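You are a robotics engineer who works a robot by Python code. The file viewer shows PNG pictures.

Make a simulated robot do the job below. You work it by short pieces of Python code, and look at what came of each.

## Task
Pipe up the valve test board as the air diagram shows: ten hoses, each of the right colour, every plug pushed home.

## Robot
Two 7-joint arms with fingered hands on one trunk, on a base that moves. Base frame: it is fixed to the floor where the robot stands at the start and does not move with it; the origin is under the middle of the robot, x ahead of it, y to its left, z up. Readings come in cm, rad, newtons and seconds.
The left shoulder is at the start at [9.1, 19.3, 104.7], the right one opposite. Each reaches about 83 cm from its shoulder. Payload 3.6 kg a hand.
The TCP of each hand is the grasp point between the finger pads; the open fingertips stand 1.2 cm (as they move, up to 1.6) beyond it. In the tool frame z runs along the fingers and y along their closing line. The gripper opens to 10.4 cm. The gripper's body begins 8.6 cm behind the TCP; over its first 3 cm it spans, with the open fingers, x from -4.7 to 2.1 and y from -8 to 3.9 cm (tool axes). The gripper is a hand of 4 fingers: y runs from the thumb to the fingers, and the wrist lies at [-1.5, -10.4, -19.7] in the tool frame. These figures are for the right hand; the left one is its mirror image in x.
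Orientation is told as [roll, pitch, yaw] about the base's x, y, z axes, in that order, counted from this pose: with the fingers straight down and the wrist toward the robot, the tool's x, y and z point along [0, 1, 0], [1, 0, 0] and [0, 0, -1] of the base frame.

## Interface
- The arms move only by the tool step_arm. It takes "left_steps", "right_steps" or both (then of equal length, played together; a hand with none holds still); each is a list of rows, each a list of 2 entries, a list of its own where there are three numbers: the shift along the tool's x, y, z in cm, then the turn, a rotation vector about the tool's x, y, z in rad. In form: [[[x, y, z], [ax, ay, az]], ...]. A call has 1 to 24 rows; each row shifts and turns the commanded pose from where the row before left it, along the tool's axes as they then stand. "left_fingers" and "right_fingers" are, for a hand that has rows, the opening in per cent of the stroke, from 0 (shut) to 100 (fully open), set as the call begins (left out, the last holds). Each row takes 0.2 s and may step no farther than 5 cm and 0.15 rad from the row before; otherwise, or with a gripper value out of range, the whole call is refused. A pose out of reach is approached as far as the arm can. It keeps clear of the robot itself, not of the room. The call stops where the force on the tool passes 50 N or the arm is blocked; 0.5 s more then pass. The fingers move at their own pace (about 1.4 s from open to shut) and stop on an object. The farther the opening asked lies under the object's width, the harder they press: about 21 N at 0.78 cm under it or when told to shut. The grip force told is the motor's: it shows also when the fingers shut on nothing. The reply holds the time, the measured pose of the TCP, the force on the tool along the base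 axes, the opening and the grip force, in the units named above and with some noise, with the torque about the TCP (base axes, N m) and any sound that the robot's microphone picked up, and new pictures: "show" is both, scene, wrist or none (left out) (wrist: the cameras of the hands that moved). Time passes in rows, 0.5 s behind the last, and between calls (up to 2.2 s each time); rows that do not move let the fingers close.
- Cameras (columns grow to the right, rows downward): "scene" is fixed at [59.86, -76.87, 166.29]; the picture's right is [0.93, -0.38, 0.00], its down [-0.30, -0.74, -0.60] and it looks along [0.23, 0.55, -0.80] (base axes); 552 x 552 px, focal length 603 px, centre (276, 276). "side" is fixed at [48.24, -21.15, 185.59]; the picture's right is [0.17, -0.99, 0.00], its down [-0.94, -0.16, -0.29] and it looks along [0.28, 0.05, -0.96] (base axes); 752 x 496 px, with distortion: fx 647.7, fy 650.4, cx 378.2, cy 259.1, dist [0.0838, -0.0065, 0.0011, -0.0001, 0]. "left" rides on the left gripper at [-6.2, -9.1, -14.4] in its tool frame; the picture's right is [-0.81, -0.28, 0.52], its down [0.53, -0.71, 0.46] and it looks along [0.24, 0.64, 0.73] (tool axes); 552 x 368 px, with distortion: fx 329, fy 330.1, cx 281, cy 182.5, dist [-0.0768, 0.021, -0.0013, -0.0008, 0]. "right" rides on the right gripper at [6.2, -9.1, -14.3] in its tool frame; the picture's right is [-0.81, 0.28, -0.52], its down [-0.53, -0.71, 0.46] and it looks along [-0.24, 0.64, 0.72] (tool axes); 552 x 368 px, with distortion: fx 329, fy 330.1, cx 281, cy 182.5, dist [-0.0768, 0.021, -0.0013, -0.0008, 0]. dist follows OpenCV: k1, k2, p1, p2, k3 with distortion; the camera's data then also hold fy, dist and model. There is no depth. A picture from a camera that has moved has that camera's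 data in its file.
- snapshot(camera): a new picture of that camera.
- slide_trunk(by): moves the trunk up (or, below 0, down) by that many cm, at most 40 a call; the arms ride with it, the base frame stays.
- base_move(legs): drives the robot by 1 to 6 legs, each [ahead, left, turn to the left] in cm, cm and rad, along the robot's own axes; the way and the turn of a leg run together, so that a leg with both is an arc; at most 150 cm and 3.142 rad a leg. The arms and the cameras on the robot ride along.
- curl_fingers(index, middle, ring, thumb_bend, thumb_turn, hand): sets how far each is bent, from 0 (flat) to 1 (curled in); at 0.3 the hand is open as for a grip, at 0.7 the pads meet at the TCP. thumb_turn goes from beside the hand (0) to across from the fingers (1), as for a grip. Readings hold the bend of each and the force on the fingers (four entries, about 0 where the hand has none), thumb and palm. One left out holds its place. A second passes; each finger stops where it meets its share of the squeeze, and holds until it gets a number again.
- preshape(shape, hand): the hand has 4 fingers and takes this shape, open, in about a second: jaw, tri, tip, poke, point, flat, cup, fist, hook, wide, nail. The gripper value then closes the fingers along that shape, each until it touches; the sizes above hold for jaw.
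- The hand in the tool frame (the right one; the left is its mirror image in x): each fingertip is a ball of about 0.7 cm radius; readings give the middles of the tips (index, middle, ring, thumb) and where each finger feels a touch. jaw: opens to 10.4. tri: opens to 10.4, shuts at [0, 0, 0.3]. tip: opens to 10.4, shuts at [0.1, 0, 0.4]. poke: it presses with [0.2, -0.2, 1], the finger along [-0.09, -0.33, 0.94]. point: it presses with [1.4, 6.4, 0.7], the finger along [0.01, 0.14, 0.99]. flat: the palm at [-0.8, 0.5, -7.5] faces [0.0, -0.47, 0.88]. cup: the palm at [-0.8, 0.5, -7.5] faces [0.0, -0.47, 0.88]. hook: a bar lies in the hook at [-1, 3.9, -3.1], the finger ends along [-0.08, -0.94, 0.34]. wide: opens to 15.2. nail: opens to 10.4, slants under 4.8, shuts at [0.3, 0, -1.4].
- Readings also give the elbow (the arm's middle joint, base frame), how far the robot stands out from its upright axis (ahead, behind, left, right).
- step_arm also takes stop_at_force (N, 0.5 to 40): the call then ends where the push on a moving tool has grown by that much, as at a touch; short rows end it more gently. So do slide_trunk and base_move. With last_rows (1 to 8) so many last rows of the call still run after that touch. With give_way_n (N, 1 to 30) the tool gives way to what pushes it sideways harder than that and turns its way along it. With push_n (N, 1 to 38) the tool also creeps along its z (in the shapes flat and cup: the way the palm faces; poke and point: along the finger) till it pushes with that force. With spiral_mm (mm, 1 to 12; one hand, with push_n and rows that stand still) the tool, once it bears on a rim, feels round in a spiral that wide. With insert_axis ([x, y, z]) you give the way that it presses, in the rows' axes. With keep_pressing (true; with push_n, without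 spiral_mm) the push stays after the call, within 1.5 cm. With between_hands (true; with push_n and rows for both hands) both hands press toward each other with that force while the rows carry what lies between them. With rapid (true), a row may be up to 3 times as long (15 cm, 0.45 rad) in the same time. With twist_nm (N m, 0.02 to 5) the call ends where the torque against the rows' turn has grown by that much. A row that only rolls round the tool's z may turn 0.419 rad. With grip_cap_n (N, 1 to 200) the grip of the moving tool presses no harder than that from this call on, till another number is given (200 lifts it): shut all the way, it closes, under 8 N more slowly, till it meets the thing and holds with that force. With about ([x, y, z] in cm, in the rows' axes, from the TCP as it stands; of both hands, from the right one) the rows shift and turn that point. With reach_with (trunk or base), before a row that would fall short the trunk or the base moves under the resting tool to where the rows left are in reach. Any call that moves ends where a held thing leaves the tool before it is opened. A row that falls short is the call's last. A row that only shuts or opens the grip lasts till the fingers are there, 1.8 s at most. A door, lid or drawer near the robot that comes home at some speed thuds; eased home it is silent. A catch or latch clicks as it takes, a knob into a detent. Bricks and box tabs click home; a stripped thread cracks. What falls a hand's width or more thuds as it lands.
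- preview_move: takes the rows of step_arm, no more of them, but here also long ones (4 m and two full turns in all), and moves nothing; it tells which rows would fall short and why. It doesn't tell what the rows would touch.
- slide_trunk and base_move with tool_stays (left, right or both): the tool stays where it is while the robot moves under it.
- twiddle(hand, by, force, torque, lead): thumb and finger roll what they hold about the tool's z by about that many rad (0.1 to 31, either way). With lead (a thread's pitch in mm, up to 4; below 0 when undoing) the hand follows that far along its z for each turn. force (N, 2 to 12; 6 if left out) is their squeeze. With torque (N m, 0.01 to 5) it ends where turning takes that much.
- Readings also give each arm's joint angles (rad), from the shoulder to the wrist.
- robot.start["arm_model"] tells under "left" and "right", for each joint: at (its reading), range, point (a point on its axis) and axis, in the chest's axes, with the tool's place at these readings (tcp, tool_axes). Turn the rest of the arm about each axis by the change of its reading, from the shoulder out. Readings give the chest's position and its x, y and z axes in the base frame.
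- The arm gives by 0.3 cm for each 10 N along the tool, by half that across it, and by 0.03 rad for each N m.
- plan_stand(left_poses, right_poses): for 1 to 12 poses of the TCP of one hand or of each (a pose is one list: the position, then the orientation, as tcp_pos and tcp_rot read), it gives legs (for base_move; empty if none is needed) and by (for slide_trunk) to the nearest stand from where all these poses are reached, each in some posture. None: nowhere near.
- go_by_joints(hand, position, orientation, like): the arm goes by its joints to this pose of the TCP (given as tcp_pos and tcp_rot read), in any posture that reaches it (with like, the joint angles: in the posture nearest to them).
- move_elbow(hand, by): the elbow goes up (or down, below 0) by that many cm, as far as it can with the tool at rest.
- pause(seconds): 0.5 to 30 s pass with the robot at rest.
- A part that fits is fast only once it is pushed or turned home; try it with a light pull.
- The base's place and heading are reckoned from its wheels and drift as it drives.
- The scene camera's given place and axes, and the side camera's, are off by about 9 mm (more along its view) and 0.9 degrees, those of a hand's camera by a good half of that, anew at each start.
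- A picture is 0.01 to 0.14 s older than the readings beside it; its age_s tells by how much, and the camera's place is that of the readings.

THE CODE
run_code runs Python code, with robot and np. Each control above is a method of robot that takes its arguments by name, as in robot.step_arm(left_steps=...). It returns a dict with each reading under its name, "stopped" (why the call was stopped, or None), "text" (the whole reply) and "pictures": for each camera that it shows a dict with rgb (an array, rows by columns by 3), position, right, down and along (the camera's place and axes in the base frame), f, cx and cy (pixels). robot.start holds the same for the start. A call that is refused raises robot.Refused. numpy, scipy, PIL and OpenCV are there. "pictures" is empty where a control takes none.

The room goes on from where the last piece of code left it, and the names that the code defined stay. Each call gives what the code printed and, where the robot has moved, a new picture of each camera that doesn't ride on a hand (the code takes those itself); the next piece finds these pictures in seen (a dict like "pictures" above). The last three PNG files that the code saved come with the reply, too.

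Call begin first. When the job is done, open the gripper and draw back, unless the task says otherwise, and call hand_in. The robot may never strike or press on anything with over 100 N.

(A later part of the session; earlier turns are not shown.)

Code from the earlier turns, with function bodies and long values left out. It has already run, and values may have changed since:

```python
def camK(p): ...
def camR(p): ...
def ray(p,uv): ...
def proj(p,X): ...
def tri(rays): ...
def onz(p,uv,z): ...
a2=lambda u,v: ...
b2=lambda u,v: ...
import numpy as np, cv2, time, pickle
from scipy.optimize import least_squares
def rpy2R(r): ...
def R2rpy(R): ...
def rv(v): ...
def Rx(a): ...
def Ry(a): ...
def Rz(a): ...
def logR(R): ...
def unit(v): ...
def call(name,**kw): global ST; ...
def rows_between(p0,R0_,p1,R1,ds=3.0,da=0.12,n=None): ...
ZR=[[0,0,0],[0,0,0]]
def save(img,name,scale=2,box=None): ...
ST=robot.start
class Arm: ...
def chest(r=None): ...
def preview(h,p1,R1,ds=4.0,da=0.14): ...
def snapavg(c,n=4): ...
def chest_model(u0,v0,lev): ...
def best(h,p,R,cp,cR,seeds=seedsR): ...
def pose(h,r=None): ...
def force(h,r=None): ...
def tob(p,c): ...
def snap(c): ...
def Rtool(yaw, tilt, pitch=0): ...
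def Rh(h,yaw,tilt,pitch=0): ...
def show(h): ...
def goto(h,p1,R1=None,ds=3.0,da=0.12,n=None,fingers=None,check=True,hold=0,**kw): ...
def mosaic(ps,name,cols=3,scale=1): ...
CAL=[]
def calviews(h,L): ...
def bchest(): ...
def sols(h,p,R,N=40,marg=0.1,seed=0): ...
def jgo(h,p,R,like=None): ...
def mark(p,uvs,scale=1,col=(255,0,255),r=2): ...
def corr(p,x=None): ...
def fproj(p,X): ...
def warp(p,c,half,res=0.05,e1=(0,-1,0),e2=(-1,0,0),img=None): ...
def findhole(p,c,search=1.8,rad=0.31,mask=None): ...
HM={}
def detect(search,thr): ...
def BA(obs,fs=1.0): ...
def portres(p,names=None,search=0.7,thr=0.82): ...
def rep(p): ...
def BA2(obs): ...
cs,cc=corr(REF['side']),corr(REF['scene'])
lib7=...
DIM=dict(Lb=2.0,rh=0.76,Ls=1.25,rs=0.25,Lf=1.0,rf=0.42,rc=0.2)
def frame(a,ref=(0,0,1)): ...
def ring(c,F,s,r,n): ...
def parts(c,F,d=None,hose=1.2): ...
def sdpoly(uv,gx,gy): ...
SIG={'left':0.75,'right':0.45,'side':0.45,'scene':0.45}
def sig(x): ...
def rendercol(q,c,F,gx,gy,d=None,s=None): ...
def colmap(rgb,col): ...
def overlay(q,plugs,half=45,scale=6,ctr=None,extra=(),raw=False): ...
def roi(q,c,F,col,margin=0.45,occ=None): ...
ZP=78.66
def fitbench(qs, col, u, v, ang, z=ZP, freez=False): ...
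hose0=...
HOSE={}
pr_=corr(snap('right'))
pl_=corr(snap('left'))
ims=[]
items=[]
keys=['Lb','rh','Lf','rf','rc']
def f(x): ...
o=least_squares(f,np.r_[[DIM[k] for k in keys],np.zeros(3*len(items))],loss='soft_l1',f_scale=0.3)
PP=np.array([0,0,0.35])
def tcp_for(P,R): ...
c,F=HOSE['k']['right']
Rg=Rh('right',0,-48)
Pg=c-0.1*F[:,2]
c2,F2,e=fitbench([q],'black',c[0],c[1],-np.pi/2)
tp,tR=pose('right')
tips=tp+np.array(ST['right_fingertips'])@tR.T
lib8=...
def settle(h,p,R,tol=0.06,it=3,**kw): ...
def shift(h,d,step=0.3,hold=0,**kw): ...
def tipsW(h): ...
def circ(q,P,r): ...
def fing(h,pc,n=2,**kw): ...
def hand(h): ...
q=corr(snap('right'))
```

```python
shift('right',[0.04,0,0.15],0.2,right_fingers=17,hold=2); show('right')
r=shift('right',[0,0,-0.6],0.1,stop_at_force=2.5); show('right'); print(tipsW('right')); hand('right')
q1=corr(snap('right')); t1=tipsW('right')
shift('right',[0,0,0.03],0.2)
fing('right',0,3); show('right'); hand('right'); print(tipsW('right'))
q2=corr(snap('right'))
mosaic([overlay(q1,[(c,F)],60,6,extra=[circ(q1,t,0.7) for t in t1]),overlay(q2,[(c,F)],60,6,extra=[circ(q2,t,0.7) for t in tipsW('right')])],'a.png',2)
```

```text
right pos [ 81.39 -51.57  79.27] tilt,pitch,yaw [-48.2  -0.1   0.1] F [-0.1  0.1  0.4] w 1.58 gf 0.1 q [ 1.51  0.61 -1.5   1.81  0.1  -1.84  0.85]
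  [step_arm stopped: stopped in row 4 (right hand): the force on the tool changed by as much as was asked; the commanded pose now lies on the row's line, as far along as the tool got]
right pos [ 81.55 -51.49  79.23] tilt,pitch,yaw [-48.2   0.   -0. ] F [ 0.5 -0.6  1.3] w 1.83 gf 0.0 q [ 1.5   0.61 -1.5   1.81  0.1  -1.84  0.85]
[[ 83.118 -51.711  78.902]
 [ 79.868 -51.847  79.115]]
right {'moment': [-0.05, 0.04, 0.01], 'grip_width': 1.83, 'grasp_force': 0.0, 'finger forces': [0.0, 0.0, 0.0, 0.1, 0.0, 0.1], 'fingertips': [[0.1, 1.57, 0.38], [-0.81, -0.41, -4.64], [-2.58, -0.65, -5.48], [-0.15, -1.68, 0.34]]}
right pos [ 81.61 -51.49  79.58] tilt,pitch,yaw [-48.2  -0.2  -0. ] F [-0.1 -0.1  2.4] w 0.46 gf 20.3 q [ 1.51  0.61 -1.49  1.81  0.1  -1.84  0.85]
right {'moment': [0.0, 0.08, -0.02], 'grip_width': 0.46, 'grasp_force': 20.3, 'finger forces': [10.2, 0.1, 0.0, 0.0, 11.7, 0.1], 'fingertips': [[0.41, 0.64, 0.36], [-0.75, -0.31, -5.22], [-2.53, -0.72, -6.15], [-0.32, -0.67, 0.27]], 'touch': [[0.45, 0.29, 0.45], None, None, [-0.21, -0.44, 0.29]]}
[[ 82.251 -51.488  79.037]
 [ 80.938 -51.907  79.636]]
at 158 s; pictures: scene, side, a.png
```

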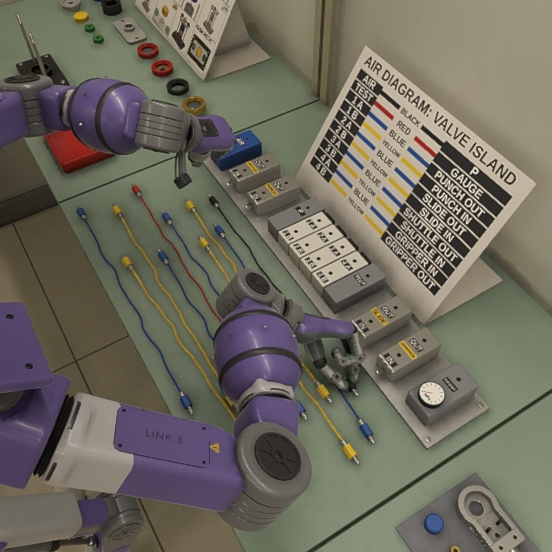

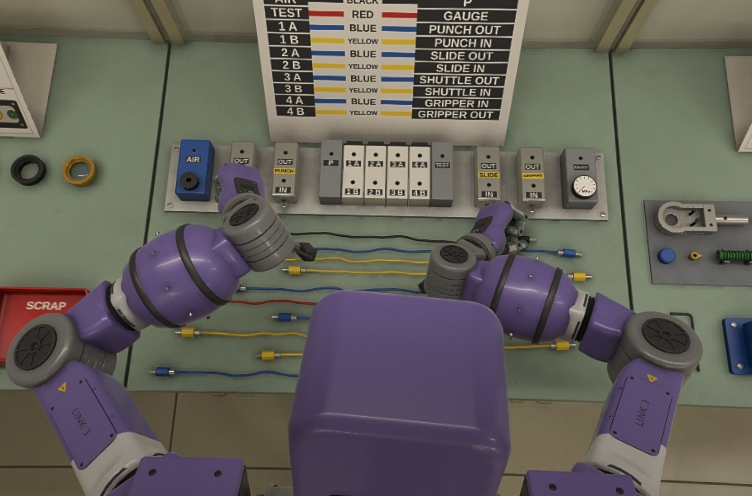

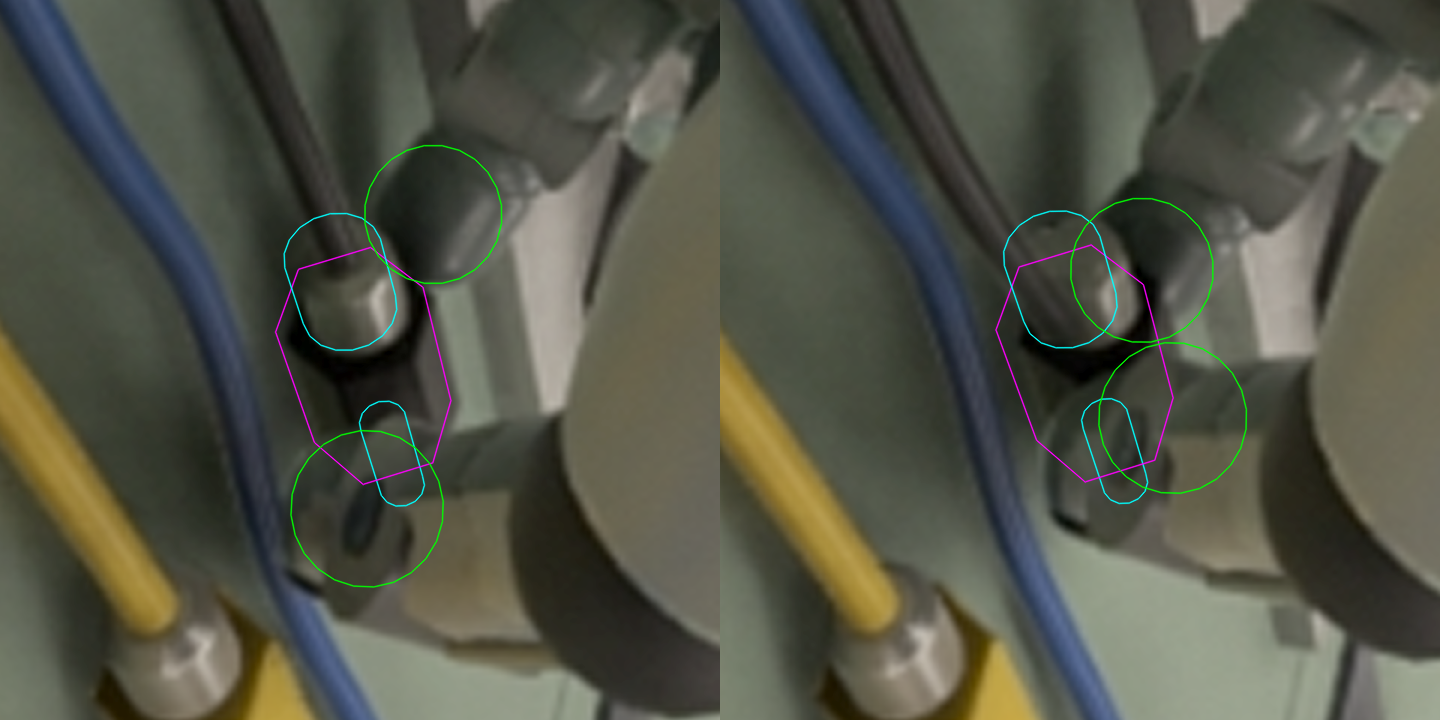

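```python
fing('right',22,3)
shift('right',[0,0,5],1.5)
goto('left',[80,4,98],Rh('left',-10,10,0))
show('right')
def touch(h,P,R,dz=2.0,f=2.0):
    goto(h,tcp_for(np.array(P)+[0,0,3],R),R,check=True); goto(h,tcp_for(np.array(P)+[0,0,0.7],R),R,hold=1,check=False)
    r=shift(h,[0,0,-dz],0.1,stop_at_force=f); t=tipsW(h); print(ST.get(h+'_touch'),force(h).round(1),ST[h+'_moment'],'tips z',t[:,2].round(2),'pp z',(pose(h)[0]+pose(h)[1]@PP)[2].round(2))
    shift(h,[0,0,3],1.5)
for tilt,pitch in[(0,0),(-30,0),(-48,0),(-48,8),(30,0)]:
    print(tilt,pitch); touch('right',(80.5,-66,78.8),Rh('right',0,tilt,pitch))
```

```text
right pos [ 81.43 -51.42  84.24] tilt,pitch,yaw [-48.   0.   0.] F [-0.5  0.2 -0.2] w 2.23 gf 0.1 q [ 1.56  0.63 -1.43  1.91  0.16 -1.93  0.78]
0 0
  [step_arm stopped: stopped in row 7 (right hand): the force on the tool changed by as much as was asked; the commanded pose now lies on the row's line, as far along as the tool got]
[[0.26, 1.95, 1.18], None, None, None] [ 0.2 -0.5  0.4] [0.02, -0.03, 0.0] tips z [78.69 78.83] pp z 78.78
-30 0
  [step_arm stopped: stopped in row 7 (right hand): the force on the tool changed by as much as was asked; the commanded pose now lies on the row's line, as far along as the tool got]
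None [ 0.1 -0.6  1. ] [-0.01, 0.02, 0.0] tips z [78.9  79.01] pp z 78.95
-48 0
  [step_arm stopped: stopped in row 9 (right hand): the force on the tool changed by as much as was asked; the commanded pose now lies on the row's line, as far along as the tool got]
[[0.28, 2.04, 1.38], None, None, None] [-0.7 -0.9  1.3] [0.02, -0.01, -0.02] tips z [78.8  78.89] pp z 78.82
-48 8
  [step_arm stopped: stopped in row 7 (right hand): the force on the tool changed by as much as was asked; the commanded pose now lies on the row's line, as far along as the tool got]
[[0.34, 1.96, 1.16], None, None, None] [ 0.9 -0.2  1.5] [-0.01, -0.02, 0.0] tips z [78.78 79.37] pp z 79.04
30 0
  [step_arm stopped: stopped in row 8 (right hand): the force on the tool changed by as much as was asked; the commanded pose now lies on the row's line, as far along as the tool got]
[None, None, None, [-0.49, -2.15, 1.16]] [-0.3  0.5  0.6] [0.01, 0.04, 0.01] tips z [78.79 78.89] pp z 78.86
at 188 s; pictures: scene, side
```

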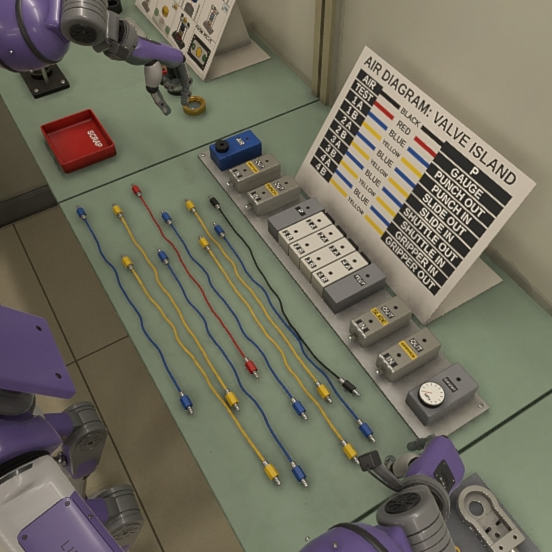

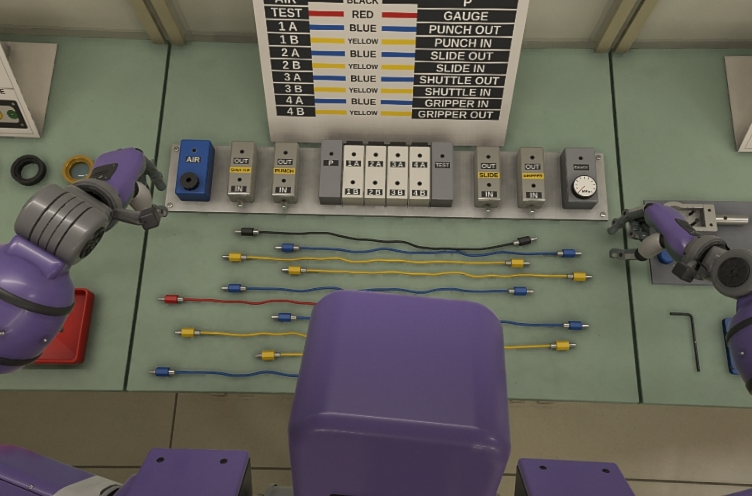

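```python
goto('right',[80,-60,96],Rh('right',0,0,0))
ZP=78.6
cs_=corr(snap('side'))
c,F=HOSE['k']['left']; c,F,e=fitbench([cs_],'black',c[0],c[1],np.pi/2,z=ZP); print(c,F[:,2],e)
Rg=Rh('left',0,-45,-1.5); Pg=c-0.1*F[:,2]
goto('left',tcp_for(Pg+[0,0,8],Rg),Rg)
goto('left',tcp_for(Pg+[0,0,1.8],Rg),Rg,ds=1.5,fingers=22,hold=2)
settle('left',tcp_for(Pg+[0,0,1.5],Rg),Rg); show('left')
q0=corr(snap('left')); t0=tipsW('left'); print(t0)
r=shift('left',[0,0,-1.8],0.12,stop_at_force=3); show('left'); print(tipsW('left')); hand('left')
q1=corr(snap('left')); t1=tipsW('left')
mosaic([overlay(q0,[(c,F)],60,6,extra=[circ(q0,t,0.7) for t in t0]),overlay(q1,[(c,F)],60,6,extra=[circ(q1,t,0.7) for t in t1])],'a.png',2)
```

```text
[81.782 -4.491 78.6  ] [-0.017  1.     0.   ] 0.19777931397158424
left pos [81.8  -4.86 80.35] tilt,pitch,yaw [44.9 -1.7 -0.2] F [-0.7  0.2  0.2] w 1.94 gf 0.0 q [ 1.37  0.67 -1.29  1.88  0.02 -1.82  0.76]
[[83.73  -4.532 80.08 ]
 [79.82  -4.646 80.037]]
  [step_arm stopped: stopped in row 14 (left hand): the force on the tool changed by as much as was asked; the commanded pose now lies on the row's line, as far along as the tool got]
left pos [81.83 -4.81 79.15] tilt,pitch,yaw [44.9 -1.5 -0.2] F [-0.2  0.3  2.2] w 2.65 gf 0.1 q [ 1.35  0.66 -1.3   1.85  0.   -1.79  0.77]
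[[83.667 -4.525 78.895]
 [79.864 -4.561 78.955]]
left {'moment': [0.0, 0.03, 0.0], 'grip_width': 2.65, 'grasp_force': 0.1, 'finger forces': [0.0, 0.0, 0.0, 0.0, 2.1, 0.0], 'fingertips': [[-0.01, 1.83, 0.42], [0.92, -0.52, -4.66], [2.49, -0.68, -5.63], [0.07, -1.97, 0.27]], 'touch': [None, None, None, [-0.32, -2.27, 1.3]]}
at 198 s; pictures: scene, side, a.png
```

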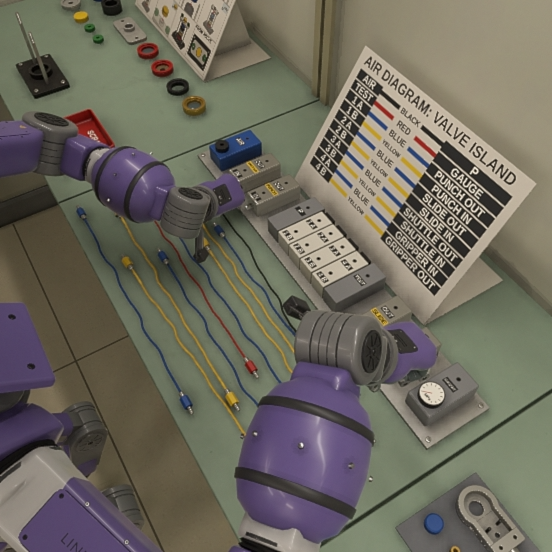

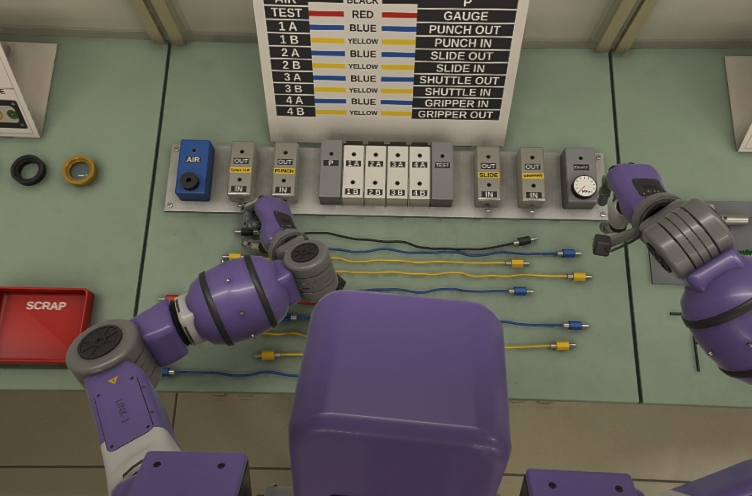

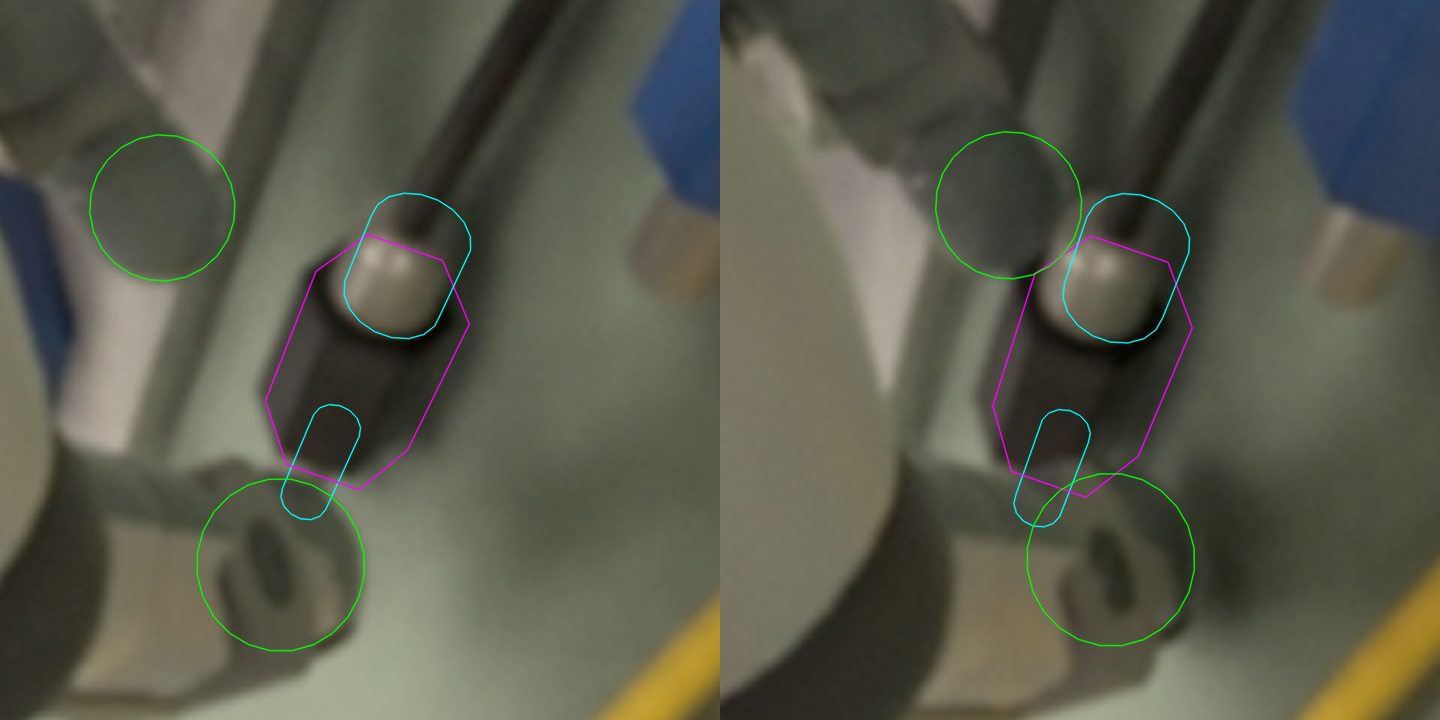

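```python
def down(h): return (pose(h)[1].T@np.array([0,0,-1.])).tolist()
r=call('step_arm',left_steps=[ZR]*6,left_fingers=0,grip_cap_n=6,push_n=2.5,insert_axis=down('left')); show('left'); hand('left'); print(tipsW('left'))
q1=corr(snap('left')); t1=tipsW('left')
mosaic([overlay(q1,[(c,F)],60,6,raw=True),overlay(q1,[(c+[0,0,0.1],F)],60,6,extra=[circ(q1,t,0.7) for t in t1])],'a.png',2)
```

```text
left pos [81.83 -4.77 79.12] tilt,pitch,yaw [44.9 -1.7 -0.2] F [-0.7 -0.5  2.6] w 1.17 gf 4.1 q [ 1.35  0.66 -1.3   1.85 -0.   -1.79  0.77]
left {'moment': [0.01, 0.01, -0.01], 'grip_width': 1.17, 'grasp_force': 4.1, 'finger forces': [2.8, 0.0, 0.0, 0.1, 3.9, 0.0], 'fingertips': [[-0.11, 1.31, 0.34], [0.89, -0.26, -5.7], [2.49, -0.51, -6.47], [0.12, -1.29, 0.28]], 'touch': [[-0.2, 0.81, 0.53], None, None, [-0.11, -0.82, 0.61]]}
[[83.154 -4.611 78.84 ]
 [80.549 -4.481 78.969]]
at 201 s; pictures: scene, side, a.png
```

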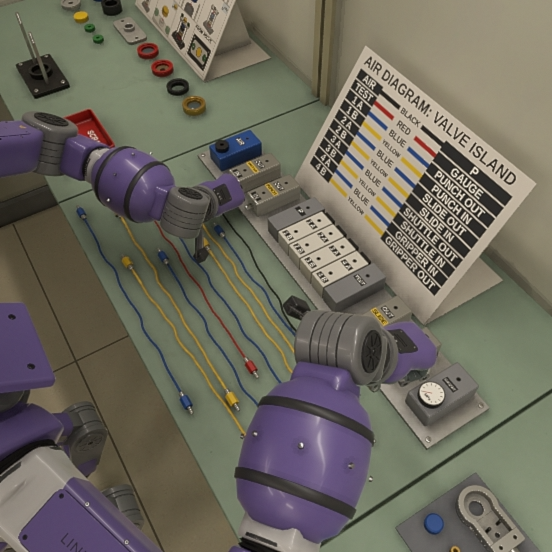

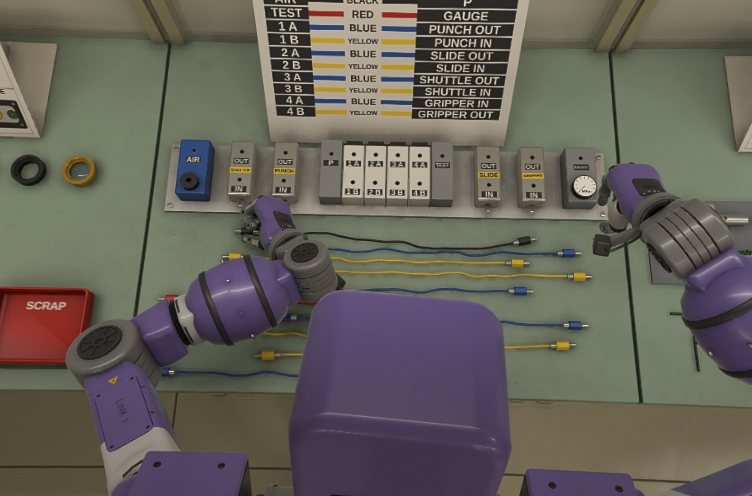

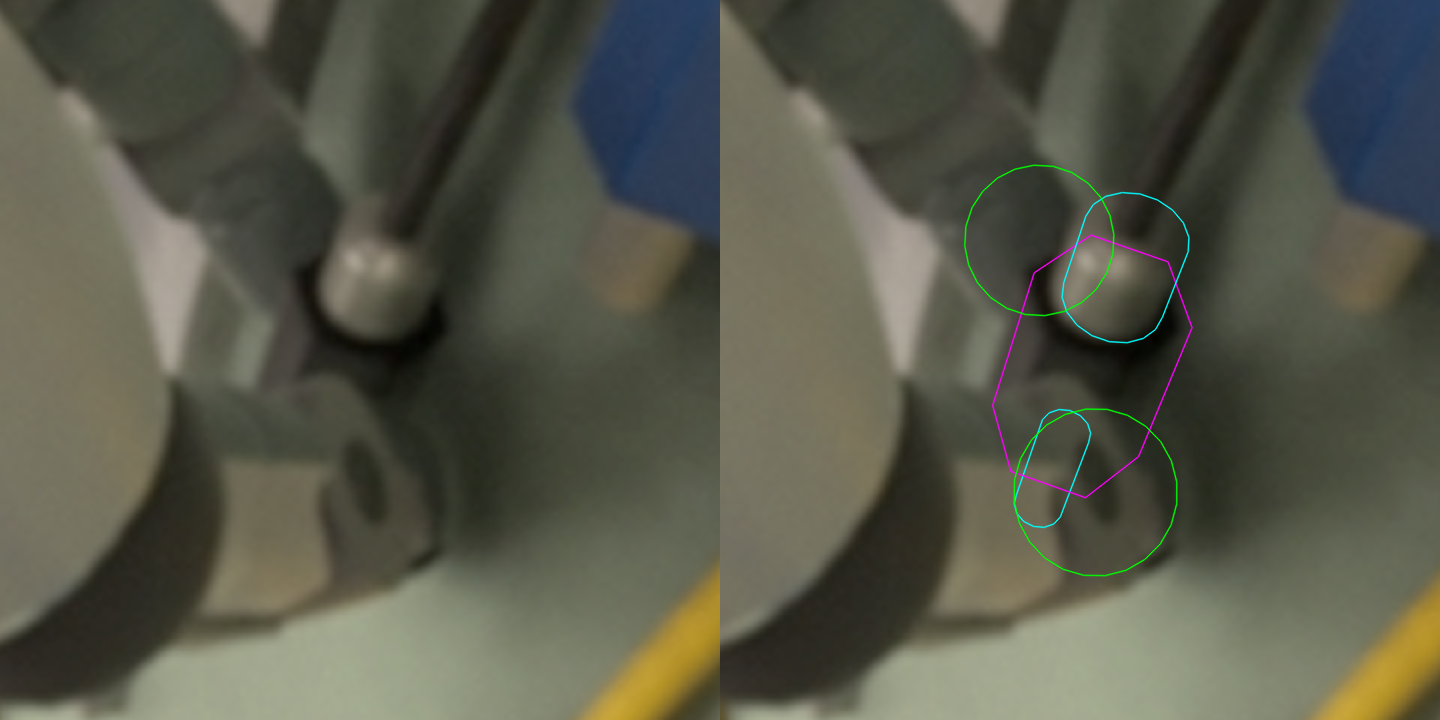

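```python
fing('left',0,3,grip_cap_n=10); show('left'); hand('left')
shift('left',[0,0,2.4],0.6,hold=1); show('left'); hand('left')
q1=corr(snap('left')); t1=tipsW('left')
shift('left',[0,-1.5,4],1.0,hold=2); show('left'); hand('left')
q2=corr(snap('left')); t2=tipsW('left')
mosaic([overlay(q1,[],60,6,ctr=t1.mean(0),raw=True),overlay(q2,[],60,6,ctr=t2.mean(0),raw=True)],'a.png',2)
```

```text
left pos [81.82 -4.78 79.14] tilt,pitch,yaw [44.9 -1.7 -0.2] F [-0.  0.  3.] w 1.01 gf 10.3 q [ 1.35  0.66 -1.3   1.85 -0.   -1.79  0.77]
left {'moment': [0.03, -0.03, 0.01], 'grip_width': 1.01, 'grasp_force': 10.3, 'finger forces': [8.2, 0.1, 0.0, 0.0, 8.1, 0.0], 'fingertips': [[-0.11, 1.18, 0.36], [0.89, -0.26, -5.7], [2.46, -0.39, -6.48], [0.03, -1.27, 0.25]], 'touch': [[-0.24, 0.77, 0.42], None, None, [-0.09, -0.68, 0.49]]}
left pos [81.77 -4.66 81.46] tilt,pitch,yaw [44.7 -1.8 -0.3] F [-0.8  0.3  0. ] w 0.92 gf 4.3 q [ 1.37  0.67 -1.26  1.9   0.02 -1.83  0.74]
left {'moment': [-0.03, -0.01, -0.03], 'grip_width': 0.92, 'grasp_force': 4.3, 'finger forces': [3.2, 0.0, 0.0, 0.1, 3.1, 0.1], 'fingertips': [[-0.1, 1.06, 0.33], [0.81, -0.29, -5.66], [2.49, -0.42, -6.4], [-0.1, -1.11, 0.28]], 'touch': [[-0.19, 0.56, 0.56], None, None, [-0.17, -0.58, 0.42]]}
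left pos [81.93 -6.26 85.36] tilt,pitch,yaw [44.9 -1.7 -0.3] F [-0.6  0.1 -0.4] w 0.95 gf 5.3 q [ 1.43  0.64 -1.22  1.96  0.06 -1.94  0.68]
left {'moment': [-0.01, 0.04, 0.0], 'grip_width': 0.95, 'grasp_force': 5.3, 'finger forces': [2.9, 0.0, 0.0, 0.1, 2.9, 0.0], 'fingertips': [[-0.1, 1.06, 0.33], [0.81, -0.29, -5.66], [2.49, -0.42, -6.4], [-0.1, -1.11, 0.28]], 'touch': [[-0.21, 0.61, 0.51], None, None, [-0.13, -0.51, 0.55]]}
at 205 s; pictures: scene, side, a.png
```

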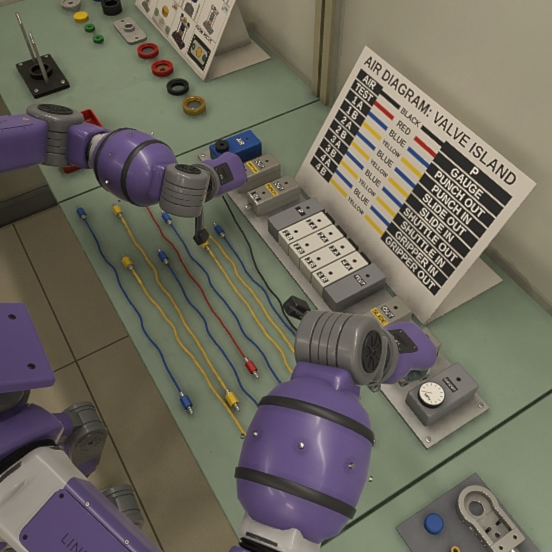

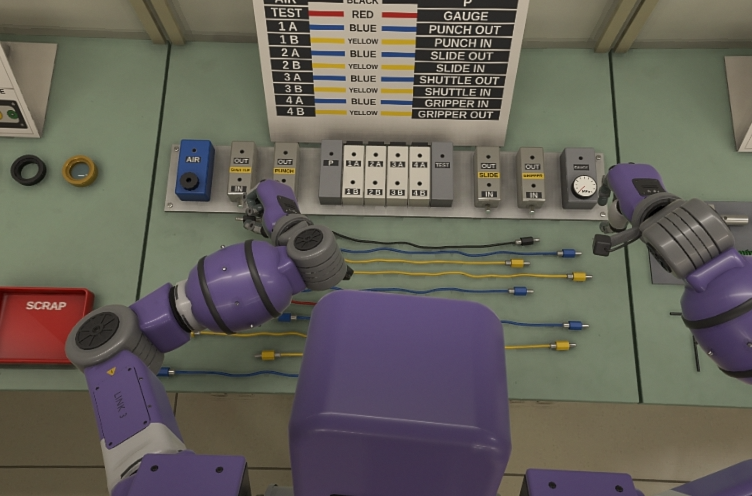

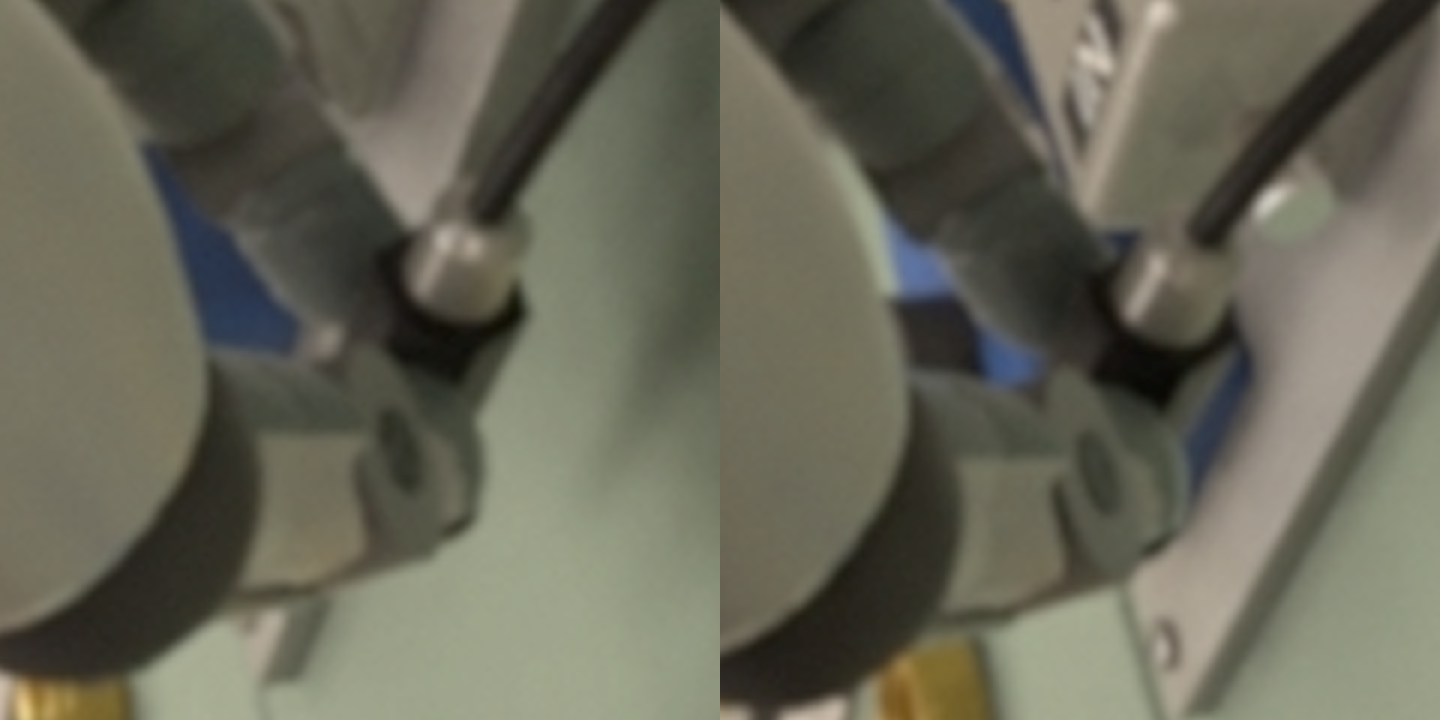

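```python
goto('left',[83,-10,91],Rh('left',0,-20),ds=2,da=0.1)
goto('left',[83,-16,92],Rh('left',0,45),ds=2,da=0.1); show('left'); hand('left')
goto('right',[80,-40,92],Rh('right',0,35))
goto('right',[83,-29,87.5],Rh('right',0,40),hold=2); show('right')
ql=corr(snap('left')); qr=corr(snap('right')); t=tipsW('left')
save(qr,'b.png',2)
mosaic([overlay(ql,[],50,7,ctr=t.mean(0),raw=True),overlay(qr,[],50,7,ctr=t.mean(0),extra=[circ(qr,x,0.7) for x in t])],'a.png',2)
```

```text
[step_arm stopped: stopped in row 5 (left hand): the held thing left the tool; the commanded pose is now the measured one]
  [ heard: thud ]
left pos [ 83.03 -16.    92.22] tilt,pitch,yaw [-45.1  -0.1   0. ] F [-0.6  0.8 -0.4] w 0.03 gf 10.1 q [ 0.94  0.74 -0.29  1.97  1.1  -1.09  0.82]
left {'moment': [0.01, 0.0, 0.01], 'grip_width': 0.03, 'grasp_force': 10.1, 'finger forces': [0.0, 0.1, 0.1, 0.0, 0.0, 0.0], 'fingertips': [[-0.27, 0.39, 0.38], [0.9, -0.13, -5.87], [2.54, -0.44, -6.7], [0.15, -0.51, 0.36]]}
right pos [ 82.86 -29.08  87.58] tilt,pitch,yaw [40.   0.2 -0.1] F [ 0.3 -0.1 -0.3] w 2.35 gf 0.1 q [ 1.26  0.65 -0.92  1.94  0.71 -0.96  1.28]
at 213 s; pictures: scene, side, b.png, a.png
```

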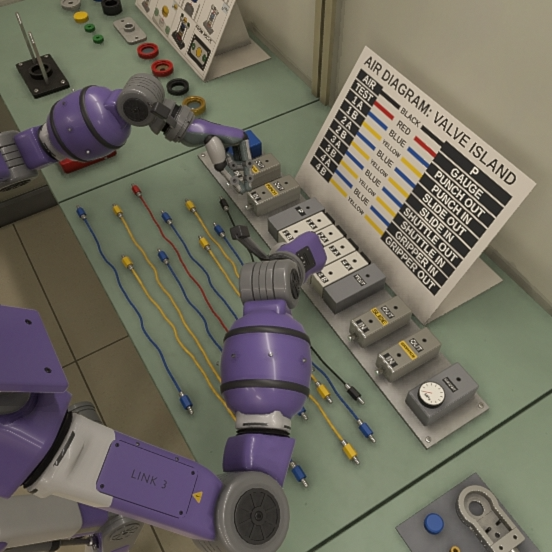

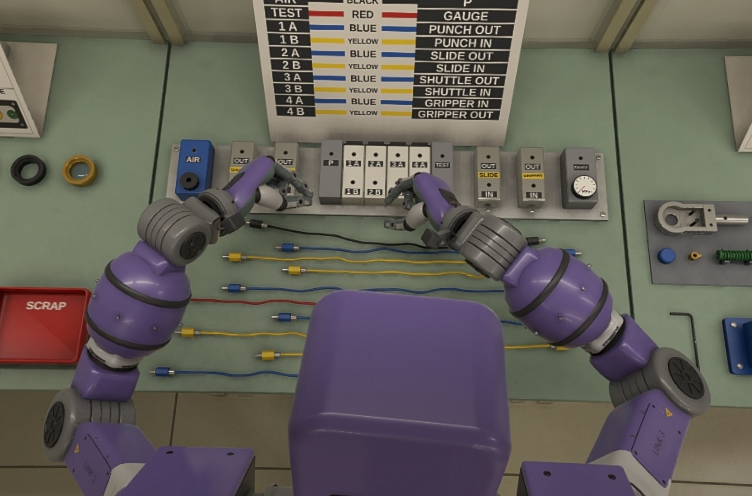

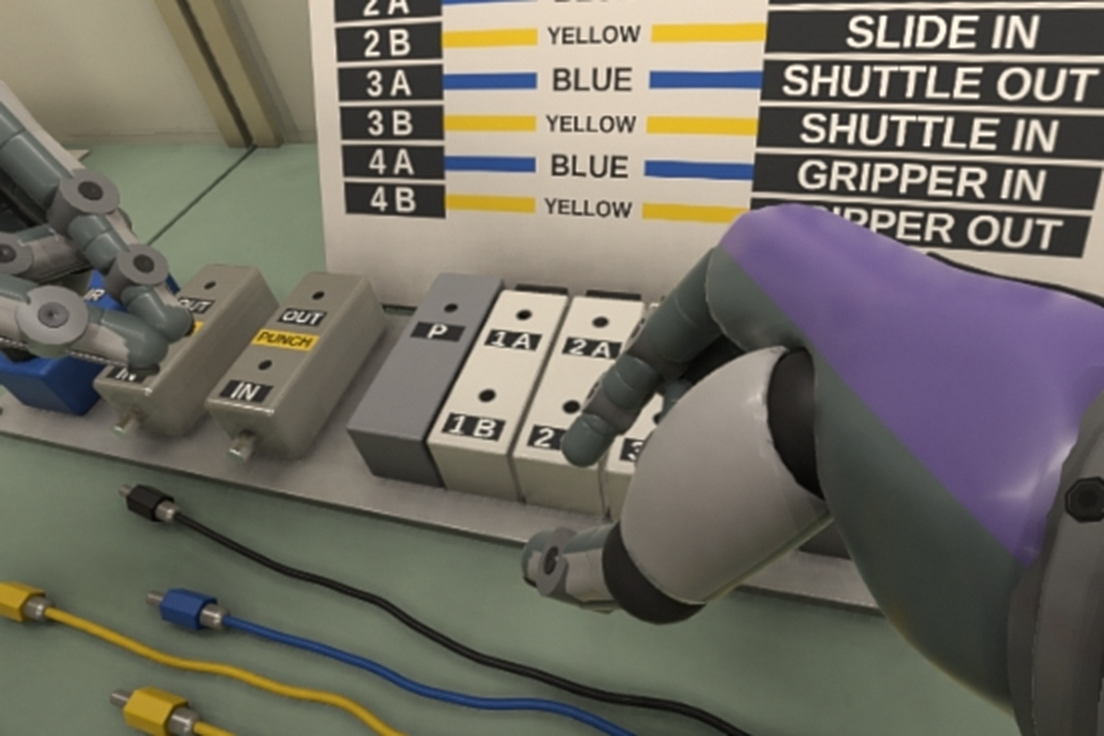

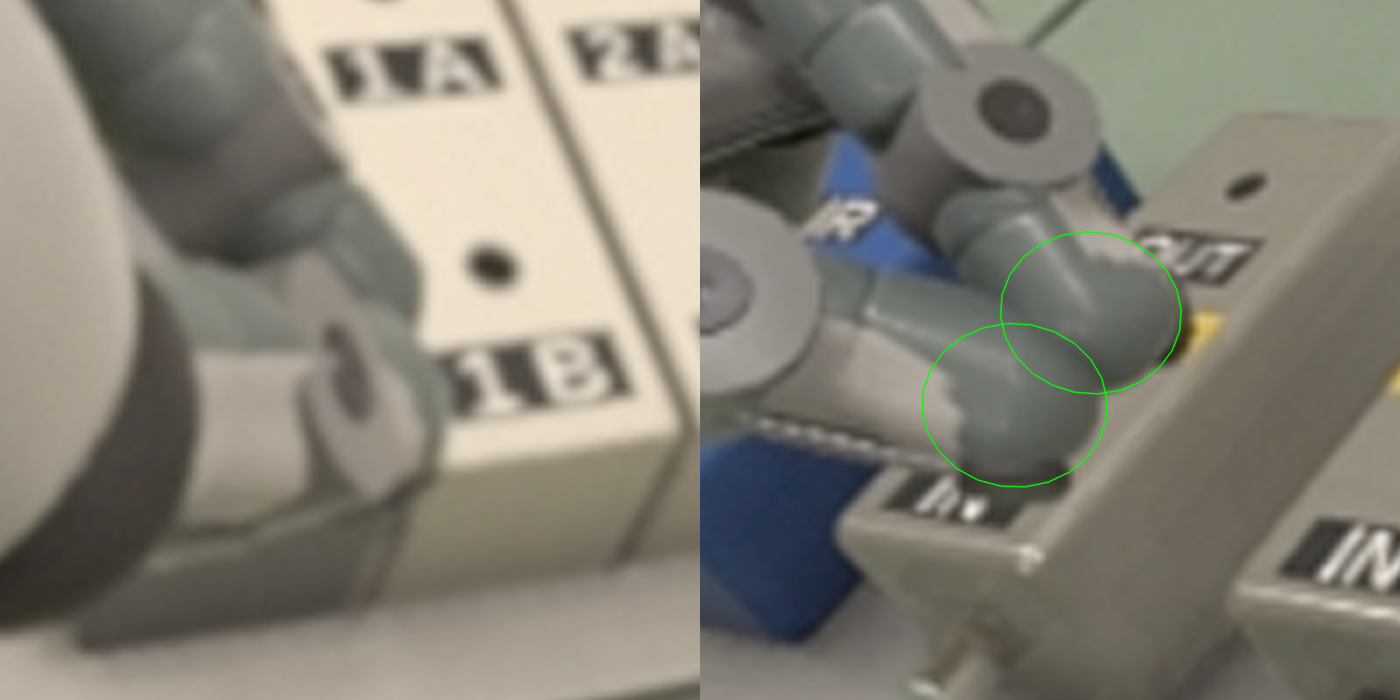

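```python
class Stop(Exception): pass
_call0=call
ALLOW=['force on the tool changed by as much']
def call(name,**kw):
    r=_call0(name,**kw)
    s=r.get('stopped')
    if s and not any(a in s for a in ALLOW): raise Stop(s)
    return r
fing('left',30,1,grip_cap_n=200)
# turn the left hand so that its index side faces the right camera
goto('left',[83,-17,90],Rh('left',25,62,0),hold=1); show('left')
ims=[]
for sh,pcs in[('nail',(30,12)),('tip',(12,)),('tri',(12,))]:
    call('preshape',shape=sh,hand='left')
    for pc in pcs:
        fing('left',pc,2); hand('left'); qr=corr(snap('right')); tp,tR=pose('left')
        ims.append(overlay(qr,[],55,6,ctr=tp+tR@[0,0,-1.5],extra=[tp[None]]))
print(tR.T@unit(qr['position']-tp))
mosaic(ims,'a.png',2)
```

```text
left pos [ 83.06 -17.01  90.1 ] tilt,pitch,yaw [-62.    0.  -24.9] F [0.2 0.4 0. ] w 3.04 gf 0.0 q [ 1.08  0.58 -0.29  1.42  1.73 -1.28  0.11]
left {'moment': [0.02, -0.01, -0.02], 'grip_width': 2.83, 'grasp_force': 0.1, 'finger forces': [0.0, 0.1, 0.0, 0.0, 0.0, 0.0], 'fingertips': [[-0.22, 1.94, -1.4], [0.88, -0.36, -4.76], [2.48, -0.63, -5.67], [-0.19, -2.3, -1.6]]}
left {'moment': [0.0, -0.01, 0.0], 'grip_width': 1.32, 'grasp_force': 0.1, 'finger forces': [0.0, 0.1, 0.0, 0.0, 0.1, 0.0], 'fingertips': [[-0.27, 1.44, -1.38], [0.92, -0.41, -4.64], [2.57, -0.77, -5.48], [-0.2, -1.44, -1.44]]}
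left {'moment': [-0.01, -0.01, 0.01], 'grip_width': 1.11, 'grasp_force': 0.1, 'finger forces': [0.1, 0.1, 0.1, 0.1, 0.0, 0.0], 'fingertips': [[0.01, 1.29, 0.35], [0.92, -0.41, -4.64], [2.52, -0.67, -5.59], [-0.03, -1.47, 0.39]]}
left {'moment': [0.02, 0.02, 0.04], 'grip_width': 1.07, 'grasp_force': 0.1, 'finger forces': [0.1, 0.0, 0.0, 0.1, 0.0, 0.1], 'fingertips': [[-0.88, 1.15, 0.5], [1.02, 1.25, 0.33], [2.52, -0.67, -5.59], [0.07, -1.21, 0.17]]}
[-0.888 -0.088  0.451]
at 226 s; pictures: scene, side, a.png
```

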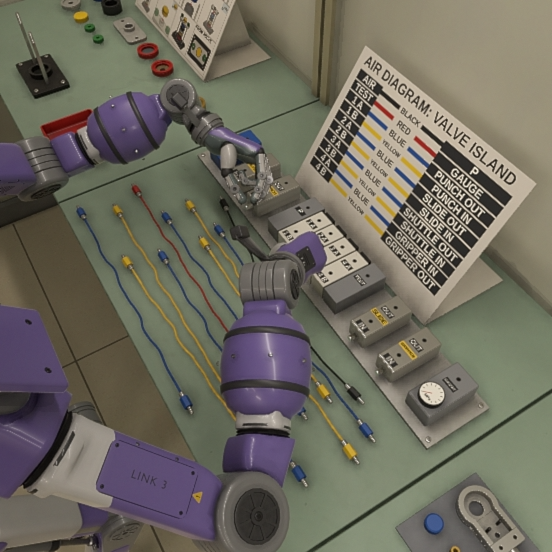

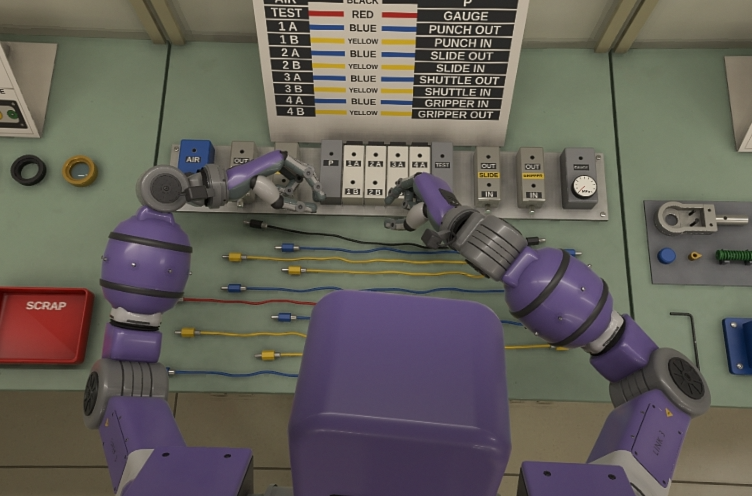

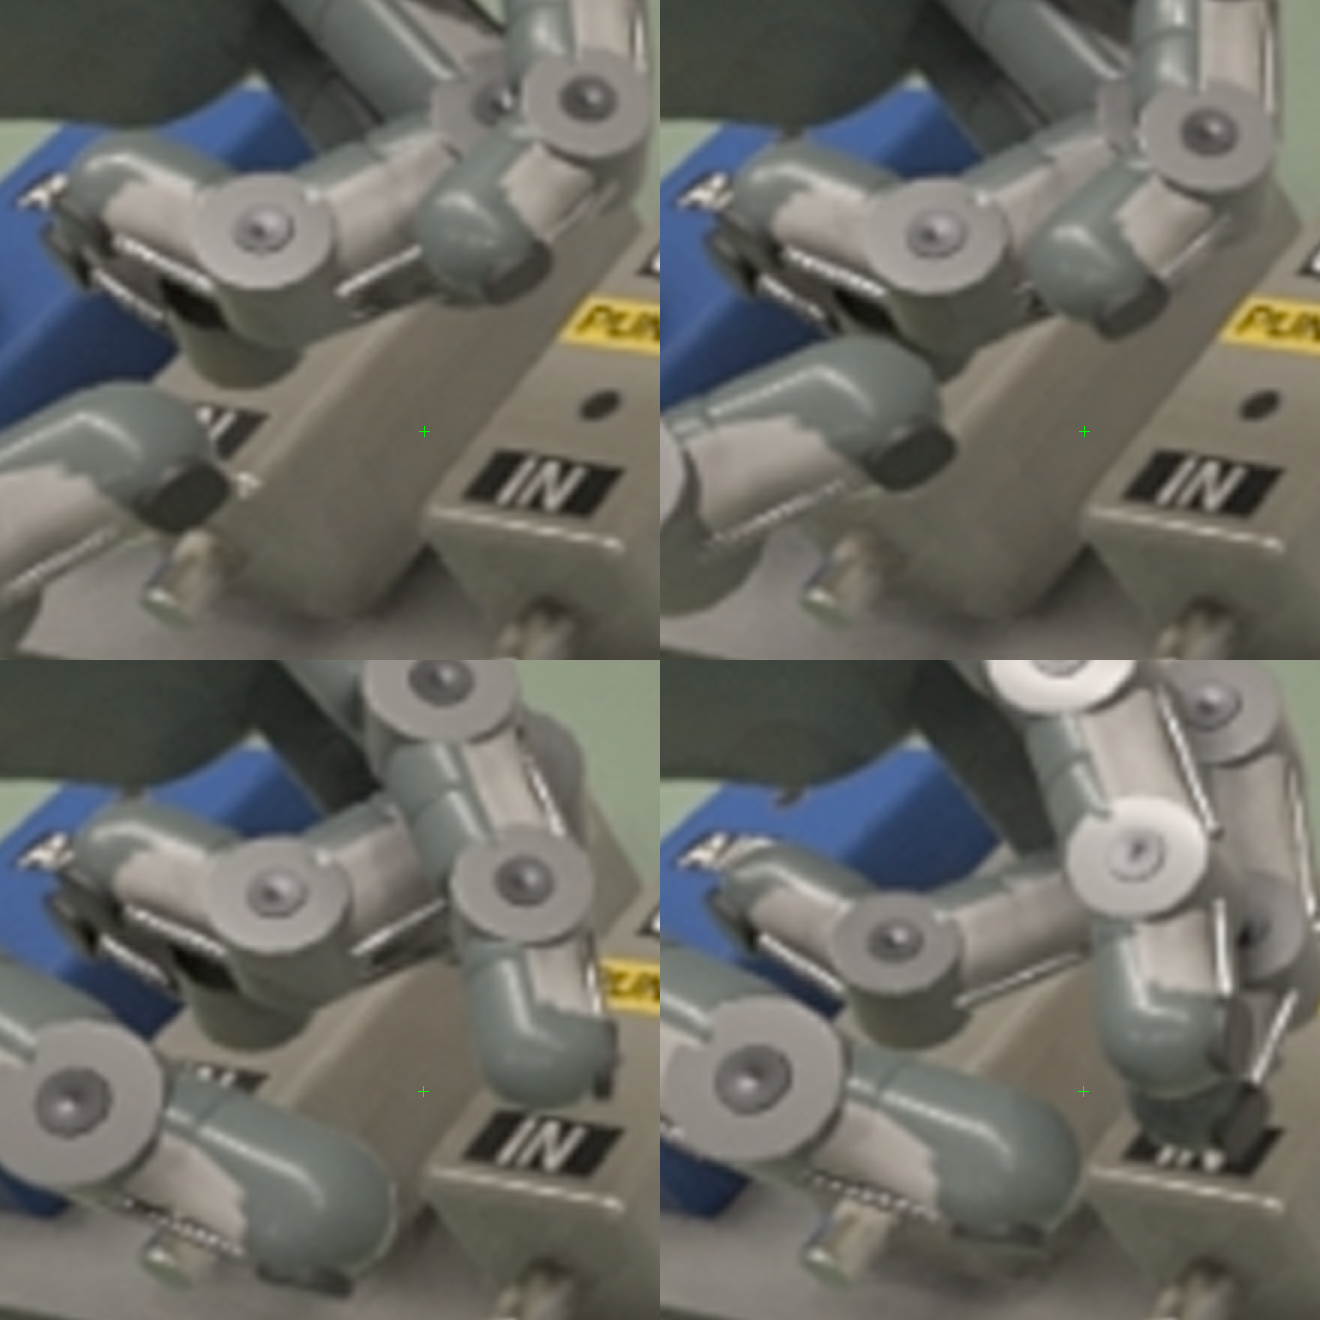

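```python
call('preshape',shape='tip',hand='left'); fing('left',25,1)
def park(h,far=False):
    p,R=pose(h)
    goto(h,p+[0,0,max(0,94-p[2])],R)
    goto(h,[80,-62,98] if h=='right' else [80,6,98],Rh(h,0,10,0))
park('right');park('left')
cs_=corr(snap('side'))
def topview(name='a.png',c=(80,-27,78.7),half=(40,22),res=0.06):
    q=corr(snap('side')); w,_,_=warp(q,c,half,res); w=w.copy()
    for u in range(int(c[0]-half[1])//5*5+5,int(c[0]+half[1]),5):
        y=int((c[0]+half[1]-u)/res); cv2.putText(w,str(u),(2,y+4),0,0.4,(255,255,255),1); cv2.line(w,(25,y),(32,y),(255,255,255))
    for v in range(int(c[1]-half[0])//5*5+5,int(c[1]+half[0]),5):
        x=int((c[1]+half[0]-v)/res); cv2.putText(w,str(v),(x-10,12),0,0.4,(255,255,255),1); cv2.line(w,(x,15),(x,22),(255,255,255))
    save(w,name,1); return q
cs_=topview(half=(40,12))
for h,u,v,a in(('left',83.2,-6,np.pi/2),('right',81.6,-54,-np.pi/2)):
    c,F,e=fitbench([cs_],'black',u,v,a,z=78.62); print(c,F[:,2],e); HOSE['k'][h]=(c,F)
```

```text
[83.23  -5.857 78.62 ] [0.168 0.986 0.   ] 0.19231213045554887
[ 81.156 -53.504  78.62 ] [ 0.121 -0.993  0.   ] 0.17786200031708524
at 236 s; pictures: scene, side, a.png
```

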